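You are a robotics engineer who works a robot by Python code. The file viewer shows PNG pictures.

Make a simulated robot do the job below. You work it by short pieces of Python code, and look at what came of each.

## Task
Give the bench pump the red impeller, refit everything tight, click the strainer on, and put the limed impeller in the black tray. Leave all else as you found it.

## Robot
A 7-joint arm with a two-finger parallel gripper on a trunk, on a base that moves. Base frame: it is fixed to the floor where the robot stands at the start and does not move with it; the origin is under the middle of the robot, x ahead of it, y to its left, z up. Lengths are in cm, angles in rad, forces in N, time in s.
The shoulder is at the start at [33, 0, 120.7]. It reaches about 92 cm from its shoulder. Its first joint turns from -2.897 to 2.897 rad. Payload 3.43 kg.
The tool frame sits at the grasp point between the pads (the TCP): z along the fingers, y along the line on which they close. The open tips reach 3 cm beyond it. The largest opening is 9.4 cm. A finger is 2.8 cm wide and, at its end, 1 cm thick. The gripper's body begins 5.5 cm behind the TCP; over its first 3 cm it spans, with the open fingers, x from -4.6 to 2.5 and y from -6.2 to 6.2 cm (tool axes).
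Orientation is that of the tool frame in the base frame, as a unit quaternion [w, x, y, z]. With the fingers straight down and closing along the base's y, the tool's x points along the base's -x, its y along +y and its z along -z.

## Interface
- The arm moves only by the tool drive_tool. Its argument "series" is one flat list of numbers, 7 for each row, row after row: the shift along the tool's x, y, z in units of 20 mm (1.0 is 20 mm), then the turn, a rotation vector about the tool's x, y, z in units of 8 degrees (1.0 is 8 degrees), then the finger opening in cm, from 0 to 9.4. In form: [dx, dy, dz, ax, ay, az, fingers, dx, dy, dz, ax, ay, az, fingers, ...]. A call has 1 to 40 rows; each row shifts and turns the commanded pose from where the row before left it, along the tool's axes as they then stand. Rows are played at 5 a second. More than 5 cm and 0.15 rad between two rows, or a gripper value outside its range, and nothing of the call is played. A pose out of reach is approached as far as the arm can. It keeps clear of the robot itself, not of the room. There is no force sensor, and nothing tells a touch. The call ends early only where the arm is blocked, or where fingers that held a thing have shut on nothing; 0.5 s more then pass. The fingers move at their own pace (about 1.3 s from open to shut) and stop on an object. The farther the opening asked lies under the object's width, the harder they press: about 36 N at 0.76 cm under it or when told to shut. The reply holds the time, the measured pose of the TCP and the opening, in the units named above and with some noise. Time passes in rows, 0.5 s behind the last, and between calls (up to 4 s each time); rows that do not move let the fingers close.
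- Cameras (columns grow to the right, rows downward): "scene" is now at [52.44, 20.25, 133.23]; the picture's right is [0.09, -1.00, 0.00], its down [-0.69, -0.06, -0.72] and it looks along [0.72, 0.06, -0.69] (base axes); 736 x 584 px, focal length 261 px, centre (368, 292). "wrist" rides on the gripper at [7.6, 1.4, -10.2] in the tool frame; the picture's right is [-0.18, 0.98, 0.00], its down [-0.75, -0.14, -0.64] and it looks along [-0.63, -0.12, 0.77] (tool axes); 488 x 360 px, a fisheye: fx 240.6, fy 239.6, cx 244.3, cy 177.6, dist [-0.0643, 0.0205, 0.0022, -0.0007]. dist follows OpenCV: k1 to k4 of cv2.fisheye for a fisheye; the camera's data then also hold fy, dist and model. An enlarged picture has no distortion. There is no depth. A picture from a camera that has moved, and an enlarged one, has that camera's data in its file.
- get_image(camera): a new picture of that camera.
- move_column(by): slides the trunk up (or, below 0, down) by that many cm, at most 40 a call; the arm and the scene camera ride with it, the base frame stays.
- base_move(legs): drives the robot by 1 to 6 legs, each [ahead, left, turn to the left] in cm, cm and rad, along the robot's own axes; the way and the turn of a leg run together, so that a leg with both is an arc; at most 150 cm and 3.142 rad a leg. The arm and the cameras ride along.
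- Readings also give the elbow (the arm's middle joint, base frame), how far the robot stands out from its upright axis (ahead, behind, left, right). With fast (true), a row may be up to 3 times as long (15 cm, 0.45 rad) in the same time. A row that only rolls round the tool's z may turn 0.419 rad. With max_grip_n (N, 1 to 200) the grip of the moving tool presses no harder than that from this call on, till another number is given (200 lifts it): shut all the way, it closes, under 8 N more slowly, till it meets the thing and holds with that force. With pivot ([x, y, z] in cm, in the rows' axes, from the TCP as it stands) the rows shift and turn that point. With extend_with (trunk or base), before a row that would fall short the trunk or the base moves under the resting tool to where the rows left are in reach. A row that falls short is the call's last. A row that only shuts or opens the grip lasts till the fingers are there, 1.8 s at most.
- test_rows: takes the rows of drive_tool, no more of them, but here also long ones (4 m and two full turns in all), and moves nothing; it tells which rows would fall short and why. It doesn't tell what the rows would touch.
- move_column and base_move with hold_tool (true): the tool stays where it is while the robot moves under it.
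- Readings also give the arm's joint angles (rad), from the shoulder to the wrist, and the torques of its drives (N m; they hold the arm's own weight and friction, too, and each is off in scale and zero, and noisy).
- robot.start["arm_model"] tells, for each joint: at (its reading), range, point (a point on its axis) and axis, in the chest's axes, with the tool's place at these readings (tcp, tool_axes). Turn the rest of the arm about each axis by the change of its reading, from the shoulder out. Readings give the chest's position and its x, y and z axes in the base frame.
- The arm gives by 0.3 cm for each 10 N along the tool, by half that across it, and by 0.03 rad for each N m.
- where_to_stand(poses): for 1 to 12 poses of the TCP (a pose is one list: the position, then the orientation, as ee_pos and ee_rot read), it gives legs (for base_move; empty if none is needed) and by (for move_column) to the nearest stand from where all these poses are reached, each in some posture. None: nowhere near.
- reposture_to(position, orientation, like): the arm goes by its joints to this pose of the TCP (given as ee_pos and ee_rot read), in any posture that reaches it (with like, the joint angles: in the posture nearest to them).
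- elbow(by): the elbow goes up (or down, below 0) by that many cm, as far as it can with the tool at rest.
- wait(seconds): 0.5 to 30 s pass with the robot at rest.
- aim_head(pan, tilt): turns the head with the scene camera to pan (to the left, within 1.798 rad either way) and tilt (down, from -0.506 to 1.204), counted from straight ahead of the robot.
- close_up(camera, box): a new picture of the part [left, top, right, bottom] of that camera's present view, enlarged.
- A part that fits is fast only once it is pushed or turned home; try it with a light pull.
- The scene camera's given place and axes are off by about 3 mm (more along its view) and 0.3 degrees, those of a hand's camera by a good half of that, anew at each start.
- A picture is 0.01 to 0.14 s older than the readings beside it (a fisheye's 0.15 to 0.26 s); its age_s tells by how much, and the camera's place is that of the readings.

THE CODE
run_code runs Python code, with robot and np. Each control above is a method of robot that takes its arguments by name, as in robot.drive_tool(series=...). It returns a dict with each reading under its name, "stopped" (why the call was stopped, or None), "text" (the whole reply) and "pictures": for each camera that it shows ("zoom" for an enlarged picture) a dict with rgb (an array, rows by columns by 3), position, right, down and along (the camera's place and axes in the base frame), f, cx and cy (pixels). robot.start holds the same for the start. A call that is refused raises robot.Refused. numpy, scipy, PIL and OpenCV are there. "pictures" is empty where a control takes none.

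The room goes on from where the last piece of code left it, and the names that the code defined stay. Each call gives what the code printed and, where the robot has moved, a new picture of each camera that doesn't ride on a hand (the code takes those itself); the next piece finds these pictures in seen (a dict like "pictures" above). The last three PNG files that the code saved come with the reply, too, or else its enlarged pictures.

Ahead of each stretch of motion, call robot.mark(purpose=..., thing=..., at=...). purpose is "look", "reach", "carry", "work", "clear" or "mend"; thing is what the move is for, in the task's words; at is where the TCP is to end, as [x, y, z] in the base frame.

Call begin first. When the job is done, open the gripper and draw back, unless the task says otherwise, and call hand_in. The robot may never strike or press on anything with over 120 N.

Request:
begin()

```text
The code runs in /workdir/runs/start0.
time_s: 0.0
ee_pos: [42.02, 35.03, 115.57]
ee_rot: [-0.001, 0.0, 1.0, 0.0]
finger_gap: 9.38
joint angles: [-0.271, 1.854, -1.337, 1.993, -1.216, 1.66, -0.827]
joint torques: [-0.41, 14.28, 8.23, -2.0, 0.95, -0.04, 0.17]
elbow: [66.27, 13.0, 132.01]
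trunk travel left (down, up): [-40.2, 20.8]
robot x, y, heading: [0.12, 0.07, 0.003]
stands out: [74.0, 45.0, 44.2, 29.0]
chest position: [33.06, -0.05, 120.56]
chest axes: [[1.0, 0.0, -0.0002], [0.0, 1.0, -0.0001], [0.0002, 0.0001, 1.0]]
head pan, tilt: [0.089, 0.761]
at 0 s; pictures: scene
```

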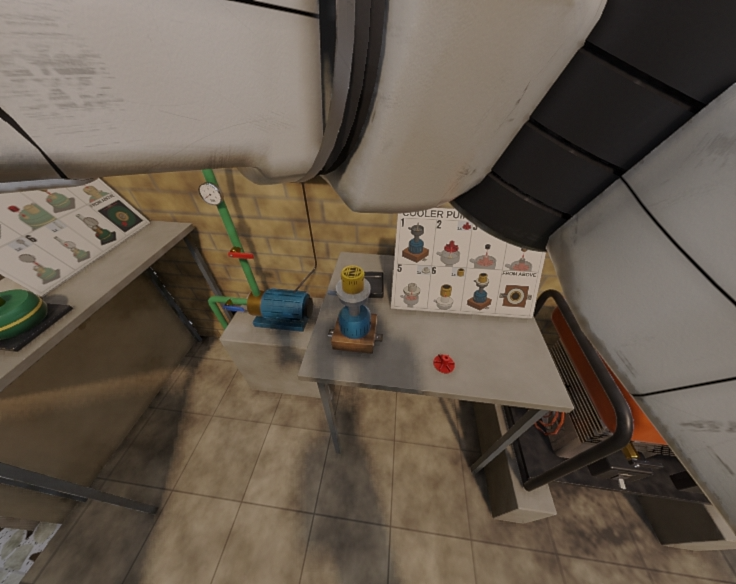

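```python
from PIL import Image
import json
def save(p,name):
    Image.fromarray(np.asarray(p['rgb']).astype(np.uint8)).save(name)
print(robot.start.keys())
print(robot.start['arm_model'])
r=robot.close_up(camera='scene',box=[385,200,555,325]); z=r['pictures']['zoom']; save(z,'a.png'); print({k:v for k,v in z.items() if k!='rgb'}, z['rgb'].shape)
r=robot.close_up(camera='scene',box=[305,255,405,365]); z=r['pictures']['zoom']; save(z,'b.png')
r=robot.get_image(camera='wrist'); z=r['pictures']['wrist']; save(z,'c.png');print({k:v for k,v in z.items() if k!='rgb'})
print(r['text'])
```

```text
dict_keys(['stopped', 'text', 'time_s', 'ee_pos', 'ee_rot', 'finger_gap', 'joint angles', 'joint torques', 'elbow', 'trunk travel left (down, up)', 'robot x, y, heading', 'stands out', 'chest position', 'chest axes', 'head pan, tilt', 'pictures', 'arm_model'])
{'at': [-0.27088, 1.85354, -1.33657, 1.99334, -1.21615, 1.65981, -0.82816], 'range': [[-2.86234, 2.86234], [-1.15192, 2.16421], [-2.56563, 2.56563], [0.03491, 2.56563], [-2.86234, 2.86234], [-2.00713, 2.00713], [-3.00197, 3.00197]], 'point': [[-0.02, -0.01, 10.03], [-0.02, -0.01, 0.03], [10.28, 2.85, 3.13], [33.1, 12.97, 11.22], [28.67, 22.99, 13.45], [8.84, 35.03, 15.44], [8.84, 35.03, 8.44]], 'axis': [[0.0002, 0.0001, -1.0], [0.2676, -0.9635, -0.0001], [0.9253, 0.2569, 0.2791], [-0.1995, -0.2964, 0.934], [-0.6737, 0.7336, 0.0889], [-0.7366, -0.6764, -0.0002], [0.0001, 0.0001, -1.0]], 'slides': [False, False, False, False, False, False, False], 'tcp': [8.84, 35.03, -5.06], 'tool_axes': [[-1.0, -0.0002, -0.0001], [-0.0002, 1.0, 0.0001], [0.0001, 0.0001, -1.0]]}
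{'position': array([ 52.44,  20.25, 133.23]), 'right': array([ 8.90e-02, -9.96e-01,  1.00e-04]), 'down': array([-0.6866, -0.0615, -0.7244]), 'along': array([ 0.7215,  0.0644, -0.6894]), 'f': 1130.1, 'cx': -73.6, 'cy': 419.7, 'age_s': 0.044} (584, 736, 3)
{'position': array([ 34.16,  36.47, 125.79]), 'right': array([ 0.1824,  0.9832, -0.0014]), 'down': array([ 0.7544, -0.1391,  0.6416]), 'along': array([ 0.6306, -0.1181, -0.7671]), 'f': 240.6, 'cx': 244.3, 'cy': 177.6, 'fy': 239.6, 'dist': array([-0.0643,  0.0205,  0.0022, -0.0007]), 'model': 'fisheye', 'age_s': 0.191}
taken
at 0 s; pictures: a.png, b.png, c.png
```

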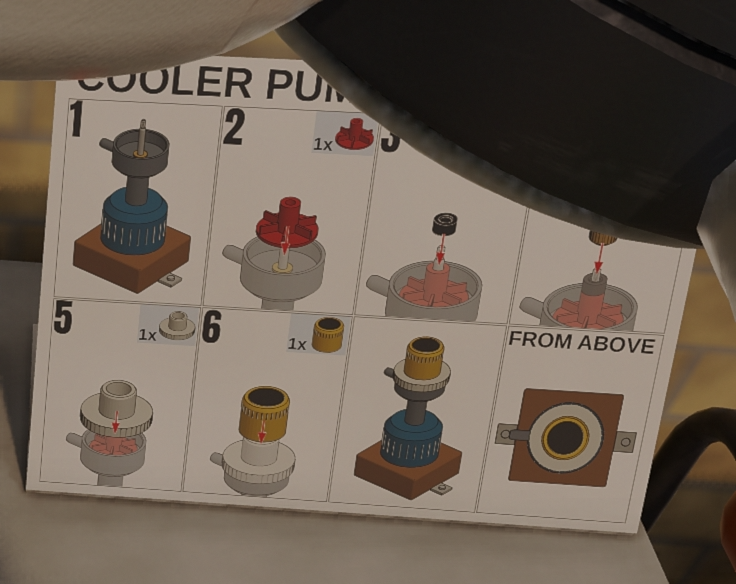

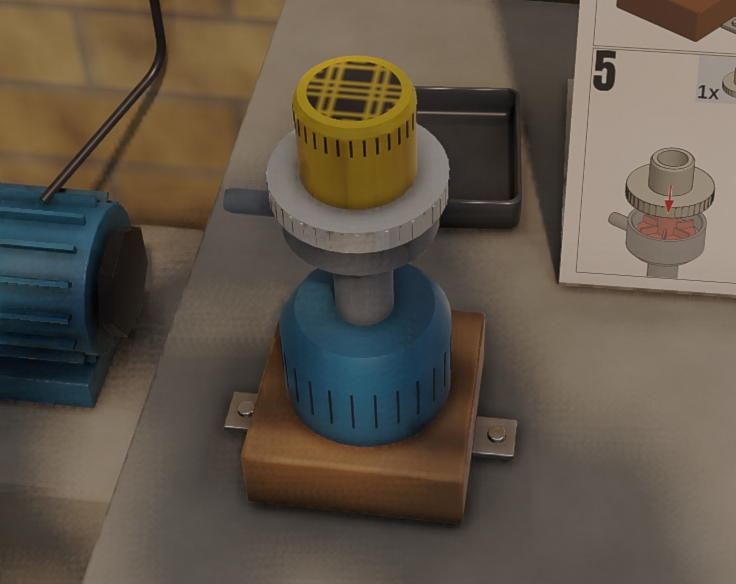

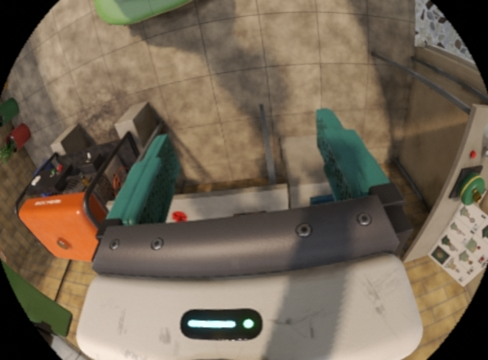

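```python
def zoom(cam,box,name):
    r=robot.close_up(camera=cam,box=box); z=r['pictures']['zoom']; save(z,name); return z
zoom('scene',[465,220,550,285],'a.png')
zoom('scene',[395,210,475,275],'b.png')
zoom('scene',[385,260,470,320],'c.png')
```

```text
at 0 s; pictures: a.png, b.png, c.png
```

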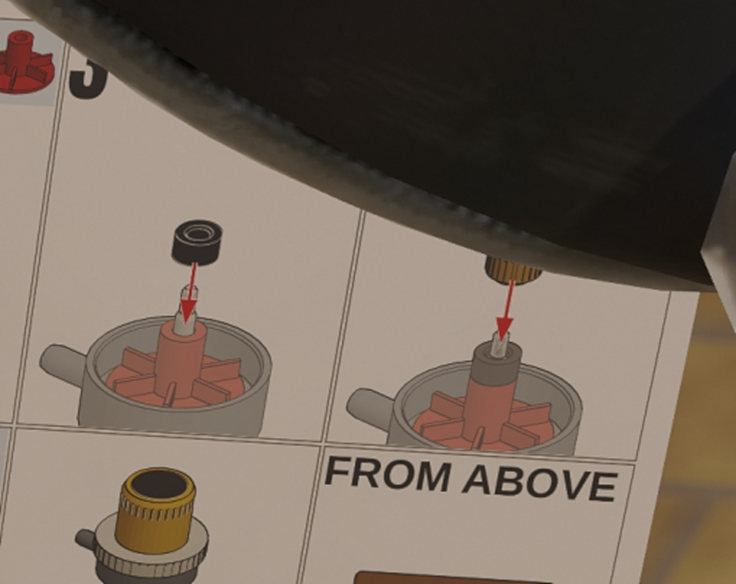

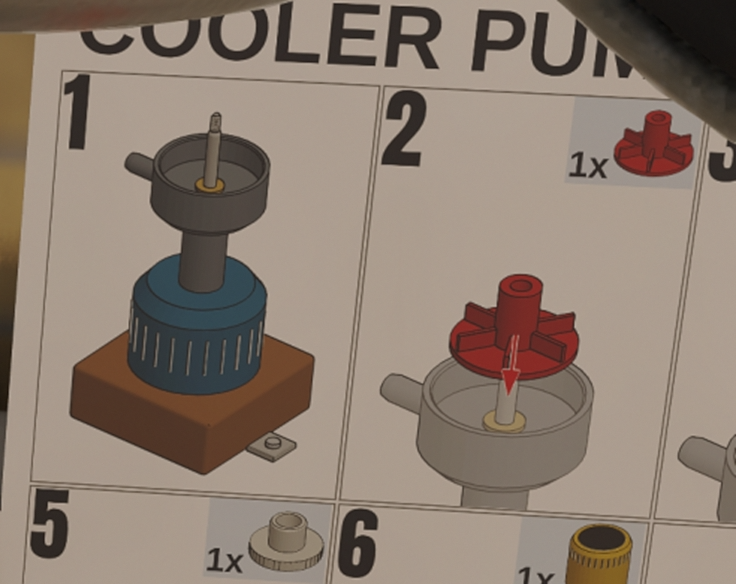

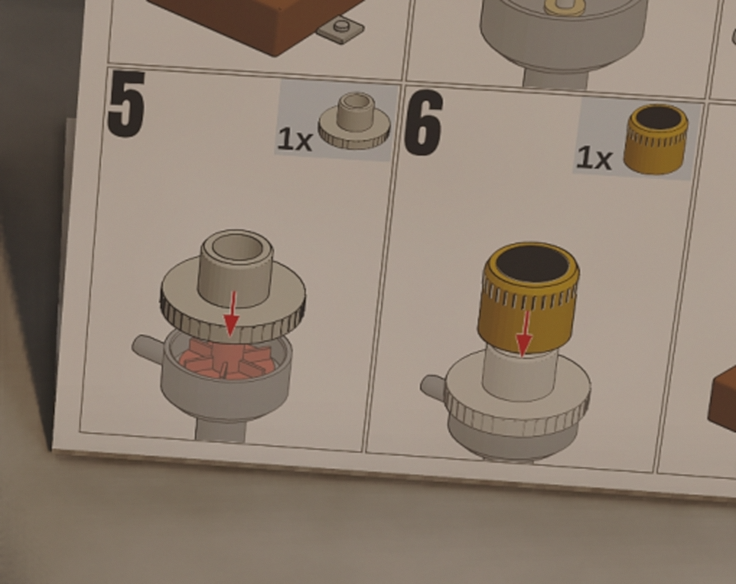

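```python
zoom('scene',[420,345,468,383],'a.png')
zoom('scene',[290,230,590,440],'b.png')
zoom('scene',[455,260,540,325],'c.png')
```

```text
at 0 s; pictures: a.png, b.png, c.png
```

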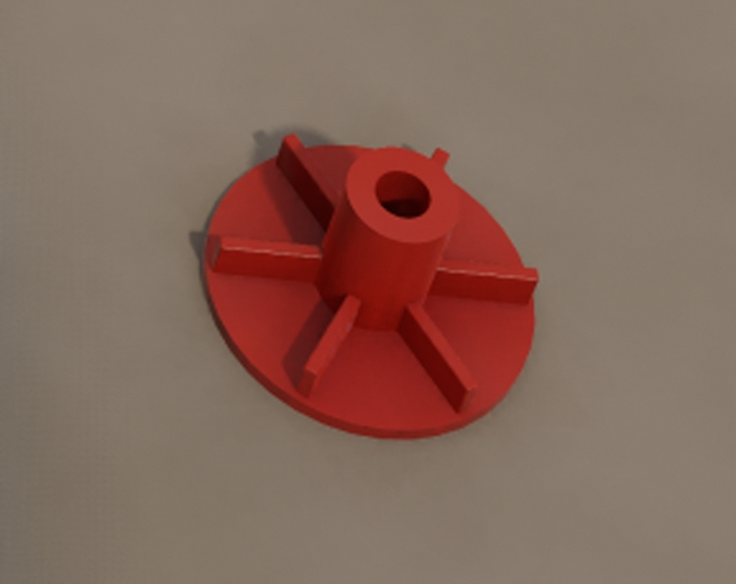

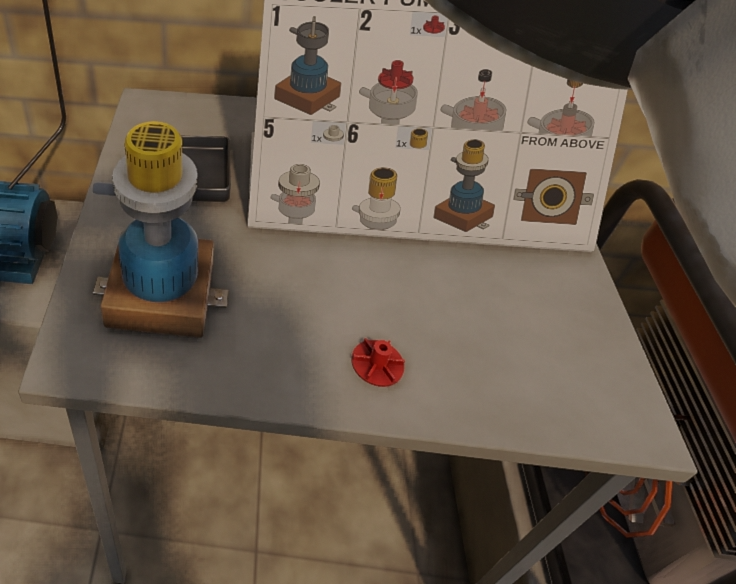

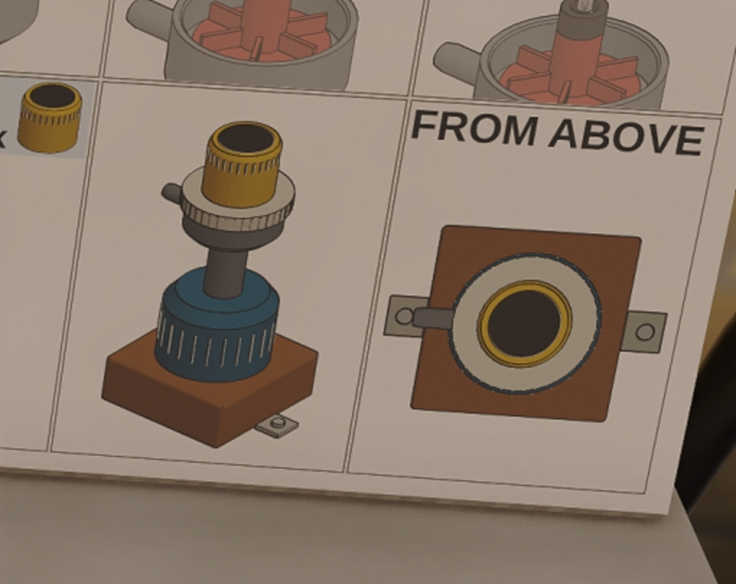

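```python
def ray(p,u,v):
    if p.get('model')=='fisheye':
        import cv2
        K=np.array([[p['f'],0,p['cx']],[0,p['fy'],p['cy']],[0,0,1]])
        n=cv2.fisheye.undistortPoints(np.array([[[u,v]]],float),K,np.array(p['dist'],float))[0,0]
        x,y=n
    else:
        x=(u-p['cx'])/p['f']; y=(v-p['cy'])/p.get('fy',p['f'])
    d=np.array(p['along'])+x*np.array(p['right'])+y*np.array(p['down'])
    return np.array(p['position'],float), d/np.linalg.norm(d)
def proj(p,X):
    X=np.atleast_2d(X)-np.array(p['position'])
    c=np.stack([X@np.array(p['right']),X@np.array(p['down']),X@np.array(p['along'])],1)
    if p.get('model')=='fisheye':
        r=np.hypot(c[:,0],c[:,1]); th=np.arctan2(r,c[:,2]); k=p['dist']
        td=th*(1+k[0]*th**2+k[1]*th**4+k[2]*th**6+k[3]*th**8)
        return np.stack([p['cx']+p['f']*td*c[:,0]/r,p['cy']+p['fy']*td*c[:,1]/r],1)
    return np.stack([p['cx']+p['f']*c[:,0]/c[:,2],p['cy']+p.get('fy',p['f'])*c[:,1]/c[:,2]],1)
def tri(rays):
    A=np.zeros((3,3));b=np.zeros(3)
    for o,d in rays:
        M=np.eye(3)-np.outer(d,d);A+=M;b+=M@o
    X=np.linalg.solve(A,b)
    return X,[float(np.linalg.norm(np.cross(X-o,d))) for o,d in rays]
def onz(p,u,v,z):
    o,d=ray(p,u,v); return o+d*(z-o[2])/d[2]
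def info(z): print({k:(np.round(v,4).tolist() if isinstance(v,np.ndarray) else v) for k,v in z.items() if k!='rgb'})
zs_imp=zoom('scene',[420,345,468,383],'a.png')
zw_imp=zoom('wrist',[150,193,210,238],'b.png'); info(zw_imp)
zw2=zoom('wrist',[150,140,350,270],'c.png'); info(zw2)
```

```text
{'position': [34.16, 36.47, 125.79], 'right': [0.1824, 0.9832, -0.0014], 'down': [0.7544, -0.1391, 0.6416], 'along': [0.6306, -0.1181, -0.7671], 'f': 1709.0, 'cx': 733.7, 'cy': -47.9, 'age_s': 0.191}
{'position': [34.16, 36.47, 125.79], 'right': [0.1824, 0.9832, -0.0014], 'down': [0.7544, -0.1391, 0.6416], 'along': [0.6306, -0.1181, -0.7671], 'f': 509.8, 'cx': 227.7, 'cy': 173.4, 'age_s': 0.191}
at 0 s; pictures: a.png, b.png, c.png
```

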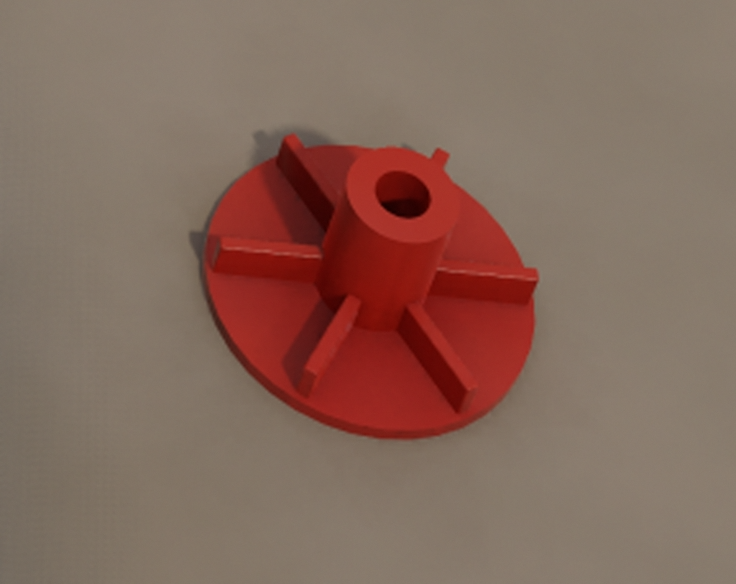

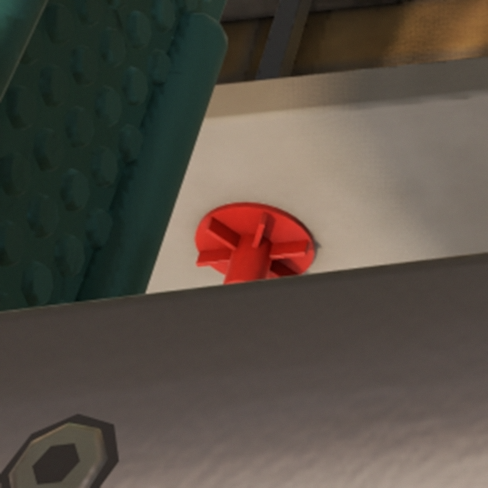

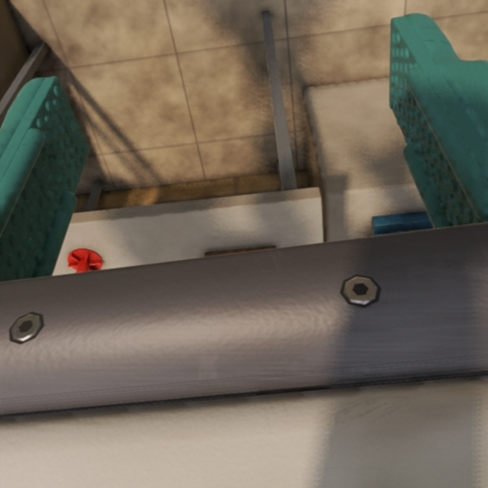

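```python
X,e=tri([ray(zs_imp,370,288),ray(zw_imp,255,241)]);print(X,e)
zs_c=zoom('scene',[285,360,325,392],'a.png')
zw_c=zoom('wrist',[270,170,310,200],'b.png')
```

```text
[89.20385173  4.13972392 74.63468019] [0.1193624883904356, 0.11936248839042438]
at 0 s; pictures: a.png, b.png
```

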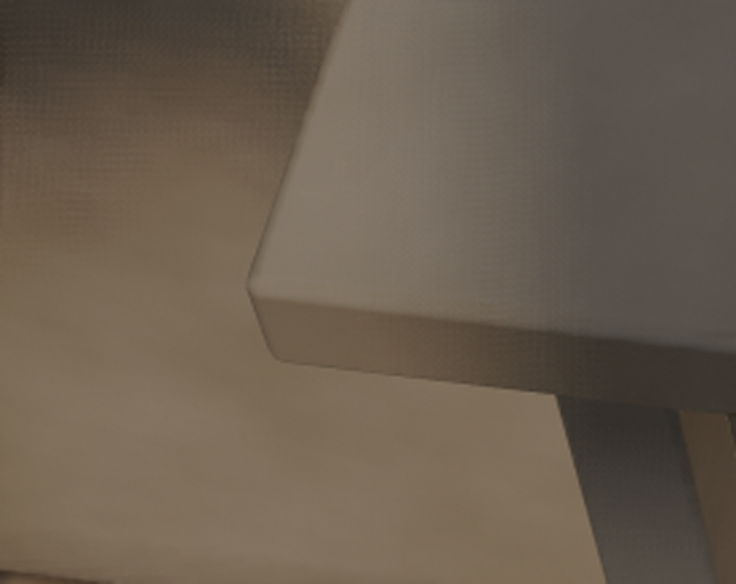

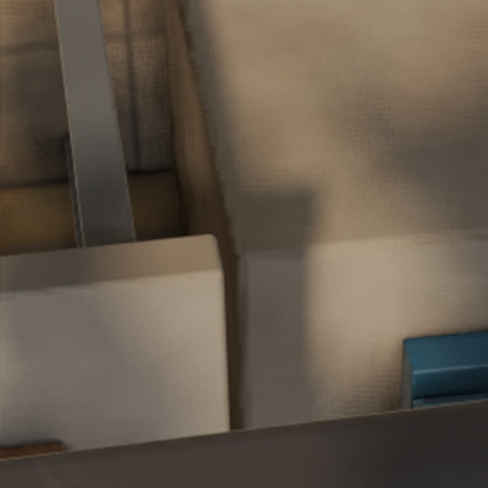

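```python
X,e=tri([ray(zs_c,247,291),ray(zw_c,223,268)]);print(X,e)
X,e=tri([ray(zs_c,275,360),ray(zw_c,214,234)]);print(X,e)
S0=robot.start['pictures']['scene']
for uv in [(298,375),(573,408),(340,253),(540,290),(390,308),(532,318),(332,348),(373,352),(384,272),(384,297)]:
    print(uv,onz(S0,*uv,74.2).round(1))
zp=zoom('scene',[322,258,386,320],'a.png')
zb=zoom('scene',[320,300,390,360],'b.png')
```

```text
[82.99926296 40.37974801 74.11869297] [0.016746147001368873, 0.016746147001384916]
[82.88930277 40.27786732 72.22536675] [0.04128828653830697, 0.041288286538307774]
(298, 375) [83.2 40.3 74.2]
(573, 408) [ 80.8 -23.3  74.2]
(340, 253) [135.2  38.6  74.2]
(540, 290) [120.2 -30.8  74.2]
(390, 308) [107.7  18.4  74.2]
(532, 318) [107.4 -23.7  74.2]
(332, 348) [91.7 33.4 74.2]
(373, 352) [91.4 22.4 74.2]
(384, 272) [125.   21.   74.2]
(384, 297) [112.4  20.4  74.2]
at 0 s; pictures: a.png, b.png
```

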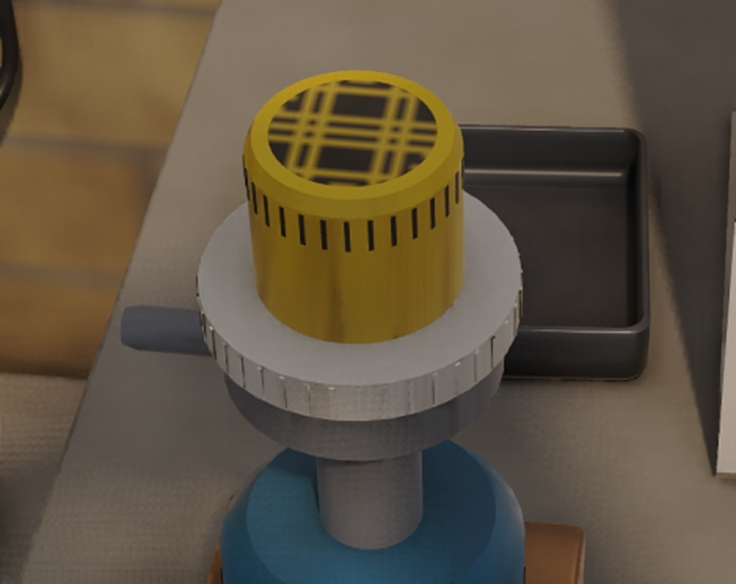

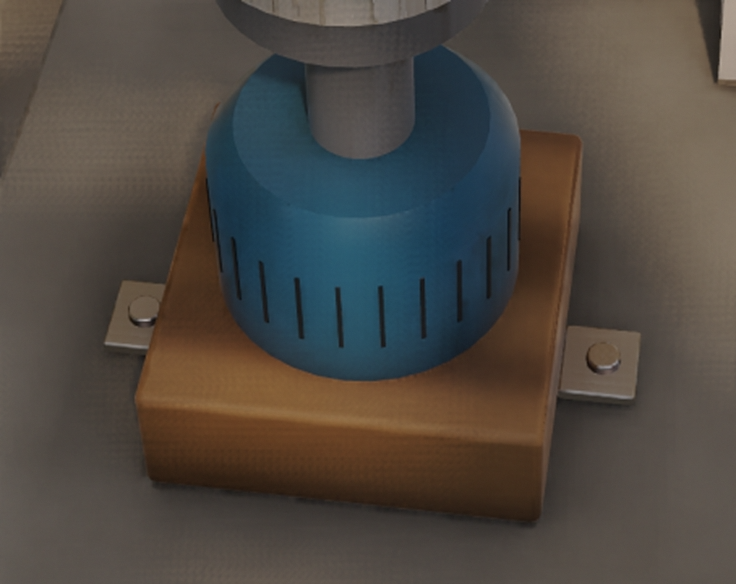

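```python
ZT=74.1
a=onz(zb,151,481,ZT);b=onz(zb,540,520,ZT);print(a,b,np.linalg.norm(a-b))
def height_at(p,u,v,xy):
    o,d=ray(p,u,v); t=np.dot(np.array(xy)-o[:2],d[:2])/np.dot(d[:2],d[:2]); return o+t*d
print(height_at(zb,136,398,a[:2]),height_at(zb,549,440,b[:2]))
h=height_at(zb,549,440,b[:2])[2]
c=onz(zb,583,134,h);print(c)
print((a+c)/2)
print(onz(zb,144,309,ZT+.5),onz(zb,603,355,ZT+.5),(onz(zb,144,309,ZT+.5)+onz(zb,603,355,ZT+.5))/2)
ax=((a+c)/2)[:2]
for n,uv in [('strainer top c',(353,132))]:
    print(n,height_at(zp,*uv,ax))
from PIL import ImageDraw
def circ(c,r,z,n=90):
    t=np.linspace(0,2*np.pi,n); return np.stack([c[0]+r*np.cos(t),c[1]+r*np.sin(t),np.full(n,z)],1)
def overlay(p,curves,name,scale=1):
    im=Image.fromarray(p['rgb'].astype(np.uint8)); 
    if scale!=1: im=im.resize((im.width*scale,im.height*scale),Image.LANCZOS)
    d=ImageDraw.Draw(im)
    cols=['red','lime','cyan','magenta','blue','orange','white']
    for i,c in enumerate(curves):
        for u,v in (proj(p,c)+.5)*scale-.5: d.ellipse([u-.7,v-.7,u+.7,v+.7],fill=cols[i%7])
    im.save(name)
from scipy.optimize import least_squares
def fitcirc(obs,x0,fix={}):
    # obs: list of (pic, pts); params x,y,z,r
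    names=['x','y','z','r']; free=[i for i,n in enumerate(names) if n not in fix]
    def full(q):
        v=np.array(x0,float)
        for n in fix: v[names.index(n)]=fix[n]
        v[free]=q; return v
    def res(q):
        v=full(q); out=[]
        for p,pts in obs:
            for u,w in pts:
                P=onz(p,u,w,v[2]); out.append(np.hypot(*(P[:2]-v[:2]))-v[3])
        return out
    s=least_squares(res,np.array(x0,float)[free]); return full(s.x), np.round(s.fun,3)
print(fitcirc([(zp,[(267,134),(438,130),(353,80),(352,185)])],[97,28,97,2],{'x':ax[0]}))
print(fitcirc([(zp,[(197,283),(522,272),(360,386),(240,358),(480,350),(246,203),(468,195)])],[97,28,97,4],{'x':ax[0]}))
```

```text
[91.34348379 33.17506544 74.1       ] [91.05338074 22.45673814 74.1       ] 10.722252562372963
[91.33117858 33.21198604 77.9356986 ] [91.06319694 22.2689509  77.81844865]
[101.75646772  22.06626523  77.81844865]
[96.54997576 27.62066534 75.95922433]
[96.76964228 34.35805894 74.6       ] [96.31844408 21.07138108 74.6       ] [96.54404318 27.71472001 74.6       ]
strainer top c [96.54851068 27.62942244 96.85771236]
(array([96.54997576, 27.63839749, 96.87904618,  1.96260008]), array([ 0.03 ,  0.03 , -0.029, -0.03 ]))
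(array([96.54997576, 27.65460523, 92.38380321,  3.98311929]), array([-0.004,  0.014, -0.069,  0.04 ,  0.039,  0.003, -0.023]))
at 0 s; pictures: none, as the robot has not moved
```

```python
for n,uv in [('left bench leg',(157,510)),('left bench leg2',(205,343)),('plinth',(253,391)),('plinth',(318,397)),('bench leg',(338,455)),('bench leg r',(476,470)),('gen block',(495,520))]:
    print(n,onz(S0,*uv,0).round(1))
print('left bench edge',onz(S0,0,385,75).round(1),onz(S0,195,225,75).round(1))
print('tray',onz(zp,640,378,ZT).round(1),onz(zp,645,328,ZT+2.5).round(1),onz(zp,643,128,ZT+2.5).round(1))
from scipy.spatial.transform import Rotation as Rot
R0=np.array([[-1,0,0],[0,1,0],[0,0,-1.]])
def Rz(a): return Rot.from_rotvec([0,0,a]).as_matrix()
def Rdown(yaw): return Rz(yaw)@R0
def quat(R):
    q=Rot.from_matrix(R).as_quat(); return [float(q[3]),float(q[0]),float(q[1]),float(q[2])]
def q2R(q): return Rot.from_quat([q[1],q[2],q[3],q[0]]).as_matrix()
poses=[[96.5,27.6,106]+quat(Rdown(0)),[96.5,27.6,93]+quat(Rdown(0)),[117,26,79]+quat(Rdown(0)),[117,26,102]+quat(Rdown(0)),[89,4,78]+quat(Rdown(0)),[95,-5,78]+quat(Rdown(0))]
print(robot.where_to_stand(poses=poses)['text'])
AM=robot.start['arm_model']
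def fk(q):
    T=np.eye(4);pts=[]
    for i in range(7):
        a=np.array(AM['axis'][i]);a/=np.linalg.norm(a);p=np.array(AM['point'][i])
        pts.append(T[:3,:3]@p+T[:3,3])
        R=Rot.from_rotvec(a*(q[i]-AM['at'][i])).as_matrix()
        M=np.eye(4);M[:3,:3]=R;M[:3,3]=p-R@p
        T=T@M
    return T[:3,:3]@np.array(AM['tcp'])+T[:3,3], T[:3,:3]@np.array(AM['tool_axes']).T, np.array(pts)
print(fk(np.zeros(7)))
```

```text
left bench leg [ 60.3 104.5   0. ]
left bench leg2 [137.7 128.4   0. ]
plinth [110.7  86.6   0. ]
plinth [110.6  51.6   0. ]
bench leg [85.4 36.6  0. ]
bench leg r [ 85.1 -23.6   0. ]
gen block [ 69.1 -27.5   0. ]
left bench edge [ 74.  109.2  75. ] [149.4 105.9  75. ]
tray [111.9  20.8  74.1] [111.8  20.7  76.6] [122.3  21.3  76.6]
legs: [[37.5, 0.0, 0.0]]
by: 0.0
(array([-1.87657224e-02, -6.47049706e+00, -9.04758138e+01]), array([[-1.00000002e+00, -5.77651566e-05,  9.98748452e-05],
       [-5.77749518e-05,  1.00000002e+00,  2.03401162e-06],
       [-9.98549641e-05,  2.04824237e-06, -1.00000001e+00]]), array([[-2.00000000e-02, -1.00000000e-02,  1.00300000e+01],
       [-2.01946510e-02, -9.42837691e-03,  3.00000182e-02],
       [-2.58346657e-02, -8.03927910e-03, -1.11001198e+01],
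       [ 3.72645800e+00, -1.09915913e-02, -3.70719351e+01],
       [-1.93900777e-02, -7.34632120e-03, -4.76060135e+01],
       [-1.95051432e-02, -6.46819990e+00, -6.99758140e+01],
       [-1.87638408e-02, -6.46917471e+00, -7.69758139e+01]]))
at 0 s; pictures: scene
```

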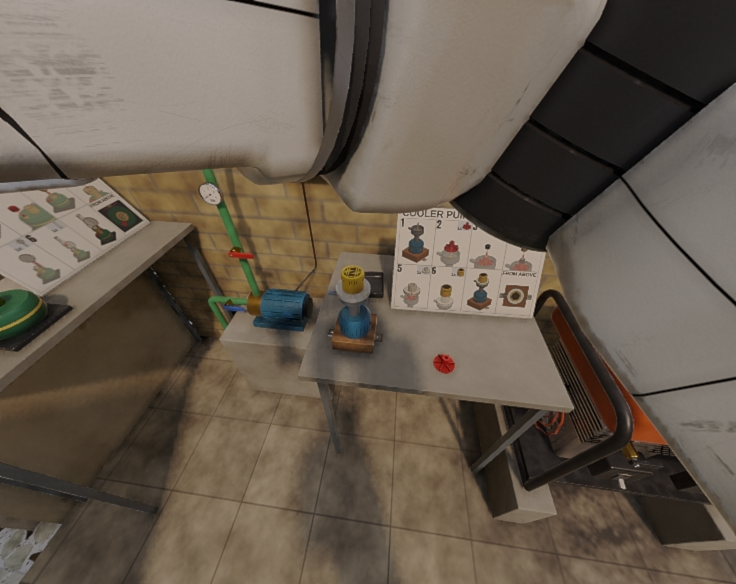

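```python
RNG=np.array(AM['range'])
def ik_path(q,p1,R1,n=30):
    q=np.array(q,float);p0,Rr,_=fk(q)
    rv=Rot.from_matrix(R1@Rr.T).as_rotvec()
    for k in range(1,n+1):
        pt=p0+(p1-p0)*k/n;Rt=Rot.from_rotvec(rv*k/n).as_matrix()@Rr
        for it in range(4):
            p,R,_=fk(q);e=np.r_[(pt-p)/30,Rot.from_matrix(Rt@R.T).as_rotvec()]
            J=np.zeros((6,7))
            for i in range(7):
                qq=q.copy();qq[i]+=1e-4;pp,RR,_=fk(qq);J[:,i]=np.r_[(pp-p)/30,Rot.from_matrix(RR@R.T).as_rotvec()]/1e-4
            q=np.clip(q+J.T@np.linalg.solve(J@J.T+1e-4*np.eye(6),e),RNG[:,0],RNG[:,1])
    return q,np.linalg.norm(fk(q)[0]-p1)
for sh in [(60,30,120.6),(60,30,114),(62,20,120.6),(60,40,114)]:
    sh=np.array(sh);q=np.array(AM['at']);print('shoulder',sh)
    for P in [(96.5,27.6,106),(96.5,27.6,93),(117,27,102),(117,27,79),(96.5,27.6,102),(89,4,78),(98,-5,78)]:
        q,e=ik_path(q,np.array(P)-sh,Rdown(0),12);print(P,q.round(2),round(e,2),(fk(q)[2][3]+sh).round(0))
def rows_line(p0,Ra,p1,Rb,g,n):
    rows=[];rv=Rot.from_matrix(Ra.T@Rb).as_rotvec();R=Ra
    for k in range(n):
        rows+=list(R.T@(np.array(p1)-p0)/n/2)+list(rv/n/np.radians(8))+[g];R=R@Rot.from_rotvec(rv/n).as_matrix()
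    return [float(x) for x in rows]
p0=np.array(robot.start['ee_pos']);off=np.array([27,30,-5])
W=[p0]+[np.array(P)-off for P in [(96.5,27.6,106),(96.5,27.6,93),(117,27,102),(117,27,79),(96.5,27.6,102),(89,4,78),(98,-5,78)]]
rows=[]
for a,b in zip(W[:-1],W[1:]): rows+=rows_line(a,R0,b,R0,9.4,3)
print(robot.test_rows(series=rows))
```

```text
shoulder [ 60.   30.  120.6]
(96.5, 27.6, 106) [ 1.04  1.42 -1.28  2.06 -1.58  1.89 -2.15] 0.0 [ 82.   0. 116.]
(96.5, 27.6, 93) [ 1.11  1.24 -1.54  2.06 -1.86  1.75 -2.23] 0.0 [ 79.   0. 109.]
(117, 27, 102) [ 0.72  1.45 -1.34  1.27 -1.76  1.76 -2.62] 0.0 [ 90.   8. 117.]
(117, 27, 79) [ 0.69  1.15 -1.51  1.08 -1.97  1.43 -2.73] 0.0 [ 89.  11. 106.]
(96.5, 27.6, 102) [ 1.06  1.36 -1.36  2.07 -1.66  1.85 -2.17] 0.0 [ 81.  -0. 114.]
(89, 4, 78) [ 1.76  1.15 -1.83  1.81 -2.05  1.44 -3.  ] 0.0 [ 57.  -4. 104.]
(98, -5, 78) [ 1.44  1.39 -1.97  1.31 -1.65  1.14 -3.  ] 0.0 [ 68.  -5. 113.]
shoulder [ 60  30 114]
(96.5, 27.6, 106) [ 0.98  1.48 -1.13  2.   -1.47  2.01 -2.12] 0.08 [ 83.   1. 112.]
(96.5, 27.6, 93) [ 1.07  1.27 -1.37  2.07 -1.74  1.89 -2.2 ] 0.0 [ 80.   0. 104.]
(117, 27, 102) [ 0.69  1.52 -1.24  1.24 -1.73  1.87 -2.63] 0.0 [ 91.   9. 113.]
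(117, 27, 79) [ 0.72  1.21 -1.44  1.19 -1.95  1.56 -2.69] 0.0 [ 89.  10. 101.]
(96.5, 27.6, 102) [ 1.01  1.41 -1.2   2.04 -1.55  1.97 -2.14] 0.0 [ 83.   1. 110.]
(89, 4, 78) [ 1.78  1.12 -1.65  1.91 -2.02  1.65 -3.  ] 0.0 [57. -3. 98.]
(98, -5, 78) [ 1.5   1.42 -1.82  1.41 -1.69  1.31 -3.  ] 0.0 [ 66.  -6. 108.]
shoulder [ 62.   20.  120.6]
(96.5, 27.6, 106) [ 0.8   1.5  -1.34  2.1  -1.52  1.8  -1.84] 0.0 [ 91.  -4. 119.]
(96.5, 27.6, 93) [ 0.85  1.32 -1.6   2.1  -1.81  1.67 -1.9 ] 0.0 [ 89.  -4. 111.]
(117, 27, 102) [ 0.58  1.5  -1.42  1.34 -1.67  1.7  -2.39] 0.0 [ 95.   3. 119.]
(117, 27, 79) [ 0.55  1.19 -1.62  1.16 -1.91  1.39 -2.49] 0.0 [ 93.   5. 107.]
(96.5, 27.6, 102) [ 0.81  1.44 -1.42  2.11 -1.61  1.76 -1.86] 0.0 [ 90.  -4. 116.]
(89, 4, 78) [ 1.63  1.25 -2.01  2.04 -2.06  1.35 -2.6 ] 0.0 [ 63. -15. 108.]
(98, -5, 78) [ 1.5   1.27 -1.88  1.63 -1.9   1.29 -2.92] 0.0 [ 68. -15. 109.]
shoulder [ 60  40 114]
(96.5, 27.6, 106) [ 1.23  1.48 -1.13  1.94 -1.5   2.01 -2.43] 0.07 [ 76.   6. 112.]
(96.5, 27.6, 93) [ 1.3   1.28 -1.36  2.01 -1.75  1.88 -2.5 ] 0.0 [ 73.   6. 104.]
(117, 27, 102) [ 0.83  1.53 -1.24  1.17 -1.74  1.86 -2.84] 0.0 [ 88.  15. 114.]
(117, 27, 79) [ 0.85  1.22 -1.42  1.12 -1.95  1.54 -2.9 ] 0.0 [ 86.  16. 102.]
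(96.5, 27.6, 102) [ 1.25  1.42 -1.2   1.97 -1.57  1.97 -2.45] 0.0 [ 75.   6. 110.]
(89, 4, 78) [ 1.77  1.34 -1.76  1.64 -1.81  1.4  -3.  ] 0.01 [ 57.   4. 105.]
(98, -5, 78) [ 1.46  1.44 -1.84  1.07 -1.56  1.27 -3.  ] 0.0 [ 68.   4. 108.]
{'stopped': None, 'text': "would fall short: row 1, 2, 3, 4, 5, 6, 7, 8, 9, 10, 11, 12, 13, 14, 15, 16, 17, 18, 19, 20, 21 (row 1: the arm would meet the robot's body; short by 8.3 cm and 0.0 rad; another posture of the arm reaches the last pose; with extend_with the robot looks for a place from which the rows are in reach)", 'would fall short': "row 1, 2, 3, 4, 5, 6, 7, 8, 9, 10, 11, 12, 13, 14, 15, 16, 17, 18, 19, 20, 21 (row 1: the arm would meet the robot's body; short by 8.3 cm and 0.0 rad; another posture of the arm reaches the last pose; with extend_with the robot looks for a place from which the rows are in reach)", 'pictures': {}}
at 0 s; pictures: scene
```

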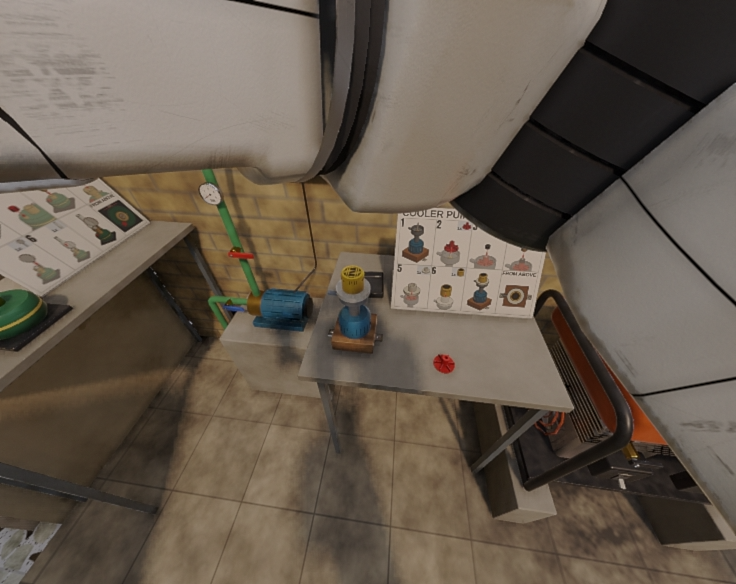

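```python
def rows_from(poses,p0,Ra):
    rows=[];p=np.array(p0,float);R=Ra
    for P,Rn,g in poses:
        rows+=list(R.T@(np.array(P)-p)/2)+list(Rot.from_matrix(R.T@Rn).as_rotvec()/np.radians(8))+[g]
        p=np.array(P,float);R=Rn
    return [float(x) for x in rows]
def arc(p0,p1,sh,bulge,yaw0,yaw1,n,g):
    a0=np.arctan2(*(p0-sh)[1::-1]);a1=np.arctan2(*(p1-sh)[1::-1]);r0=np.hypot(*(p0-sh)[:2]);r1=np.hypot(*(p1-sh)[:2]);out=[]
    for s in np.arange(1,n+1)/n:
        a=a0+(a1-a0)*s;r=r0+(r1-r0)*s+bulge*np.sin(np.pi*s)
        out.append((np.array([sh[0]+r*np.cos(a),sh[1]+r*np.sin(a),p0[2]+(p1[2]-p0[2])*s]),Rdown(yaw0+(yaw1-yaw0)*s),g))
    return out
off=np.array([24,32,0]);sh=np.array([33,0,120.6])
for bulge in [0,4,8,12]:
    ps=arc(p0,np.array([96.5,27.6,104])-off,sh,bulge,0,-1.57,18,9.4)
    print(bulge,robot.test_rows(series=rows_from(ps,p0,R0))['text'])
zf1=zoom('wrist',[90,110,220,240],'a.png');zf2=zoom('wrist',[290,95,420,225],'b.png')
```

```text
0 every row is in reach
4 every row is in reach
8 every row is in reach
12 every row is in reach
at 0 s; pictures: scene, a.png, b.png
```

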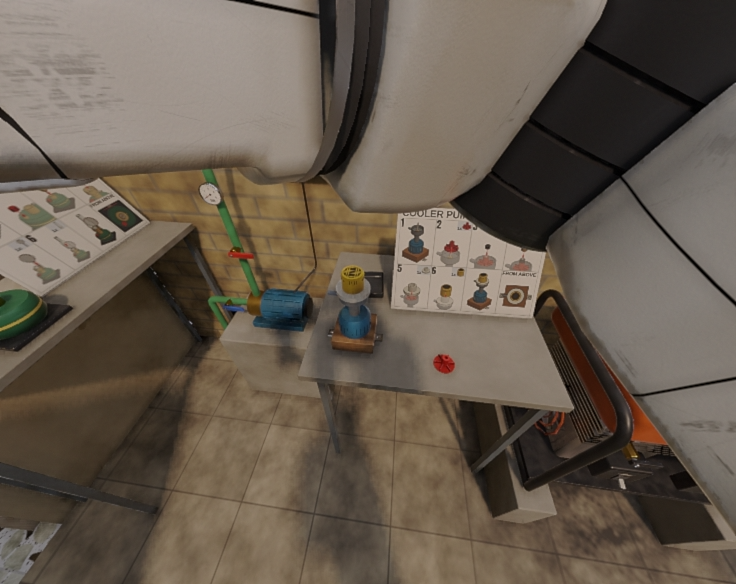

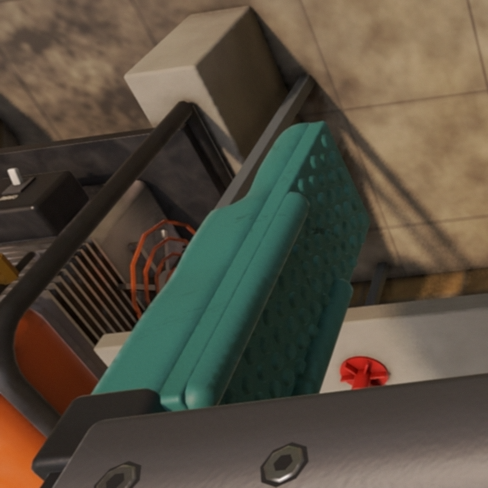

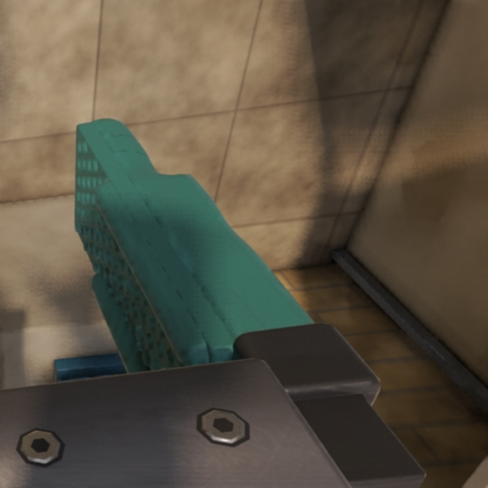

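```python
def totool(p,pos,R):
    q=dict(p);q['position']=R.T@(np.array(p['position'])-pos)
    for k in ['right','down','along']: q[k]=R.T@np.array(p[k])
    return q
def ony(p,u,v,y):
    o,d=ray(p,u,v);return o+d*(y-o[1])/d[1]
t1=totool(zf1,p0,R0);t2=totool(zf2,p0,R0)
for uv in [(325,122),(368,225),(305,197),(350,285)]: print(uv,ony(t1,*uv,-4.7).round(2))
for uv in [(78,126),(76,228),(98,190),(93,280)]: print(uv,ony(t2,*uv,4.7).round(2))
robot.mark(purpose='reach',thing='strainer',at=[96.5,27.6,104])
r=robot.base_move(legs=[[24,32,0]]);print(r['text'])
```

```text
(325, 122) [ 1.66 -4.7   2.7 ]
(368, 225) [-0.97 -4.7   2.54]
(305, 197) [ 1.23 -4.7   0.59]
(350, 285) [-1.07 -4.7   0.59]
(78, 126) [1.62 4.7  2.79]
(76, 228) [-1.09  4.7   2.76]
(98, 190) [0.96 4.7  1.03]
(93, 280) [-1.48  4.7   1.09]
time_s: 2.6
ee_pos: [66.01, 66.95, 115.6]
ee_rot: [-0.001, 0.0, 1.0, 0.0]
finger_gap: 9.38
joint angles: [-0.271, 1.854, -1.337, 1.993, -1.216, 1.66, -0.829]
joint torques: [0.09, 15.0, 8.41, -2.13, 0.92, 0.01, 0.13]
elbow: [90.18, 45.13, 131.7]
trunk travel left (down, up): [-40.2, 20.8]
robot x, y, heading: [24.13, 31.93, 0.002]
stands out: [74.0, 45.0, 44.3, 33.4]
chest position: [57.07, 31.94, 120.67]
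chest axes: [[1.0, 0.0, -0.0003], [0.0, 1.0, -0.0002], [0.0003, 0.0002, 1.0]]
head pan, tilt: [0.089, 0.761]
at 3 s; pictures: scene
```

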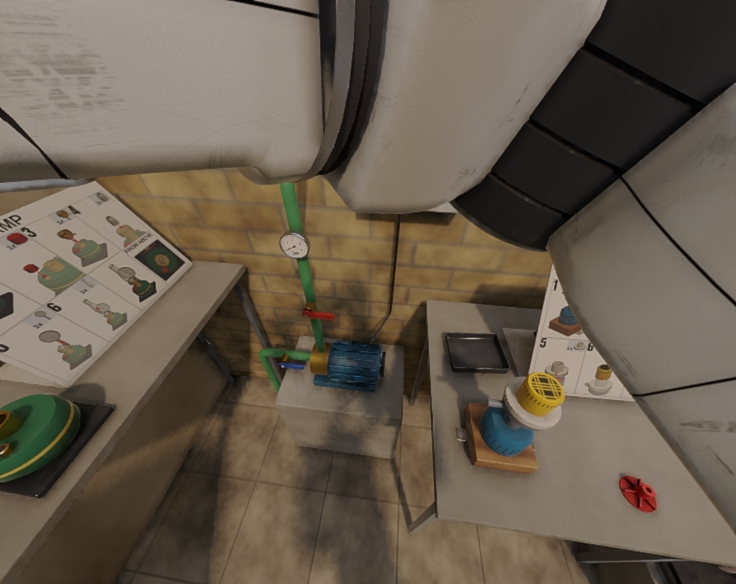

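```python
S1=seen['scene']
zp1=zoom('scene',[480,365,575,440],'a.png');zt1=zoom('scene',[435,315,535,390],'b.png');zi1=zoom('scene',[610,468,670,518],'c.png')
```

```text
at 3 s; pictures: a.png, b.png, c.png
```

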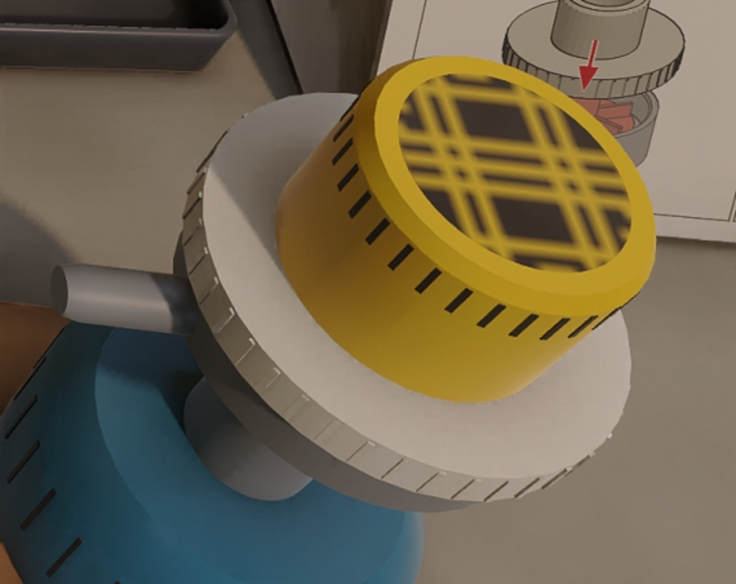

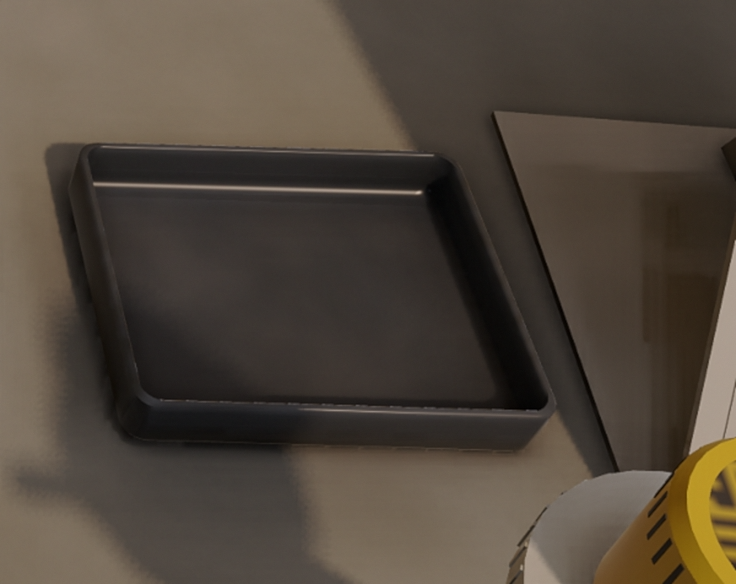

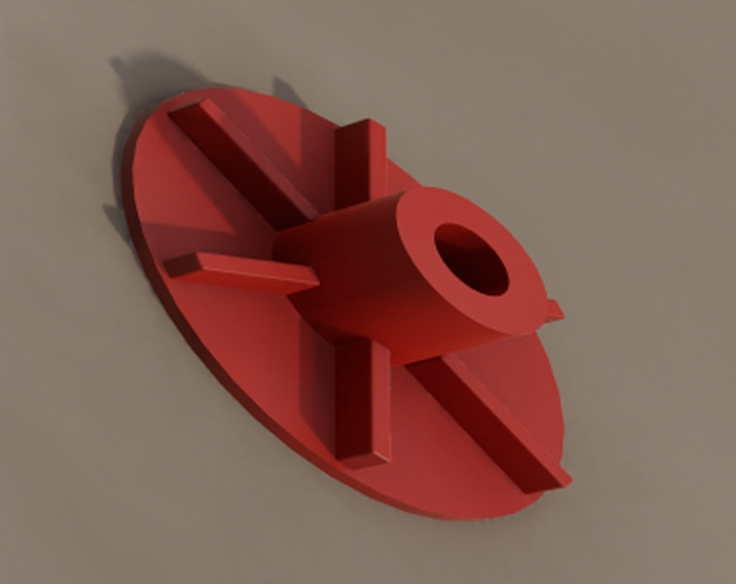

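```python
from scipy.ndimage import map_coordinates, gaussian_filter
def edgepts(p,v,w=6,angs=None,thr=2.0,sig=1.0):
    im=gaussian_filter(p['rgb'].astype(float),(sig,sig,0))
    if angs is None: angs=np.arange(0,360,6)
    t=np.radians(np.array(angs,float))
    f=lambda t:proj(p,np.stack([v[0]+v[3]*np.cos(t),v[1]+v[3]*np.sin(t),np.full(len(t),v[2])],1))
    P=f(t);T=f(t+1e-3)-P;T/=np.linalg.norm(T,axis=1)[:,None];N=np.stack([T[:,1],-T[:,0]],1)
    s=np.arange(-w,w+.01,.25);out=[]
    for a,n in zip(P,N):
        q=a+s[:,None]*n
        if q.min()<1 or q[:,0].max()>im.shape[1]-2 or q[:,1].max()>im.shape[0]-2: continue
        pr=np.stack([map_coordinates(im[...,c],[q[:,1],q[:,0]],order=1) for c in range(3)],1)
        g=np.linalg.norm(gaussian_filter(np.gradient(pr,axis=0),(2,0)),axis=1)*4
        k=g.argmax()
        if g[k]>thr and 0<k<len(s)-1: out.append(q[k])
    return out
def autofit(pics,v0,fix={},ws=(8,4,2.5),angs=None,thr=2.0):
    v=np.array(v0,float);names=['x','y','z','r']
    for n in fix: v[names.index(n)]=fix[n]
    free=[i for i,n in enumerate(names) if n not in fix]
    for w in ws:
        O=[];D=[]
        for i,p in enumerate(pics):
            a=angs[i] if isinstance(angs,list) else angs
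            for u in edgepts(p,v,w,a,thr):
                o,d=ray(p,*u);O.append(o);D.append(d)
        O=np.array(O);D=np.array(D)
        def res(q):
            vv=v.copy();vv[free]=q
            P=O+D*((vv[2]-O[:,2])/D[:,2])[:,None]
            return np.hypot(P[:,0]-vv[0],P[:,1]-vv[1])-vv[3]
        s=least_squares(res,v[free],loss='cauchy',f_scale=0.015);v[free]=s.x
    print('fit',v.round(3),'n',len(O),'med',np.median(abs(s.fun)).round(4),'inl',(abs(s.fun)<.03).mean().round(2))
    return v
def C(v): return circ(v[:2],v[3],v[2])
X,e=tri([ray(zp,353,131),ray(zp1,512,168)]);print(X,e)
v1=autofit([zp,zp1],[*X,1.95])
v2,_=fitcirc([(zp,[(197,283),(522,272),(360,386),(240,358),(480,350),(246,203),(468,195)]),(zp1,[(203,190),(250,322),(400,456),(500,477),(630,370),(310,93)])],[97,28,92,4]);print(v2,_)
v2=autofit([zp,zp1],v2,ws=(4,2.5))
X,e=tri([ray(zs_imp,403,194),ray(zi1,471,259)]);print(X,e)
v3=autofit([zs_imp,zi1],[*X,0.45]);v4=autofit([zs_imp,zi1],[*X,0.9],thr=1)
v5=autofit([zs_imp,zi1],[X[0],X[1],74.5,2.7])
overlay(zp1,[C(v1),C(v2),circ(v2,4,v2[2]-1.3),circ(v2,2.5,v2[2]),circ(v2,2.5,v1[2]-.3)],'a.png');overlay(zi1,[C(v3),C(v4),C(v5)],'b.png')
print('spout',tri([ray(zp,124,326),ray(zp1,60,290)]))
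for uv in [(82,143),(452,153),(560,412),(143,405)]: print(onz(zt1,*uv,76.6).round(1))
```

```text
[97.02133259 27.67820292 96.55813549] [0.05205769829995614, 0.052057698299950356]
fit [97.073 27.613 96.524  1.992] n 81 med 0.0063 inl 0.85
[96.98540648 27.66148412 92.05872237  3.9887149 ] [ 0.089 -0.019  0.033  0.165  0.076  0.023 -0.095 -0.006 -0.218 -0.05
 -0.095  0.011  0.087]
fit [96.93  27.719 92.115  3.994] n 68 med 0.0114 inl 0.9
[90.03671826  3.92580383 76.40238367] [0.05809514359510424, 0.05809514359507567]
fit [90.08   3.882 76.417  0.442] n 69 med 0.0017 inl 0.96
fit [90.077  3.882 76.416  0.9  ] n 70 med 0.0024 inl 0.99
fit [90.054  3.921 74.43   2.68 ] n 15 med 0.0095 inl 0.87
spout (array([97.14588339, 33.8985256 , 89.58168386]), [0.0793551440835018, 0.0793551440834993])
[121.9  35.   76.6]
[122.6  21.6  76.6]
[112.2  20.8  76.6]
[111.2  34.4  76.6]
at 3 s; pictures: a.png, b.png
```

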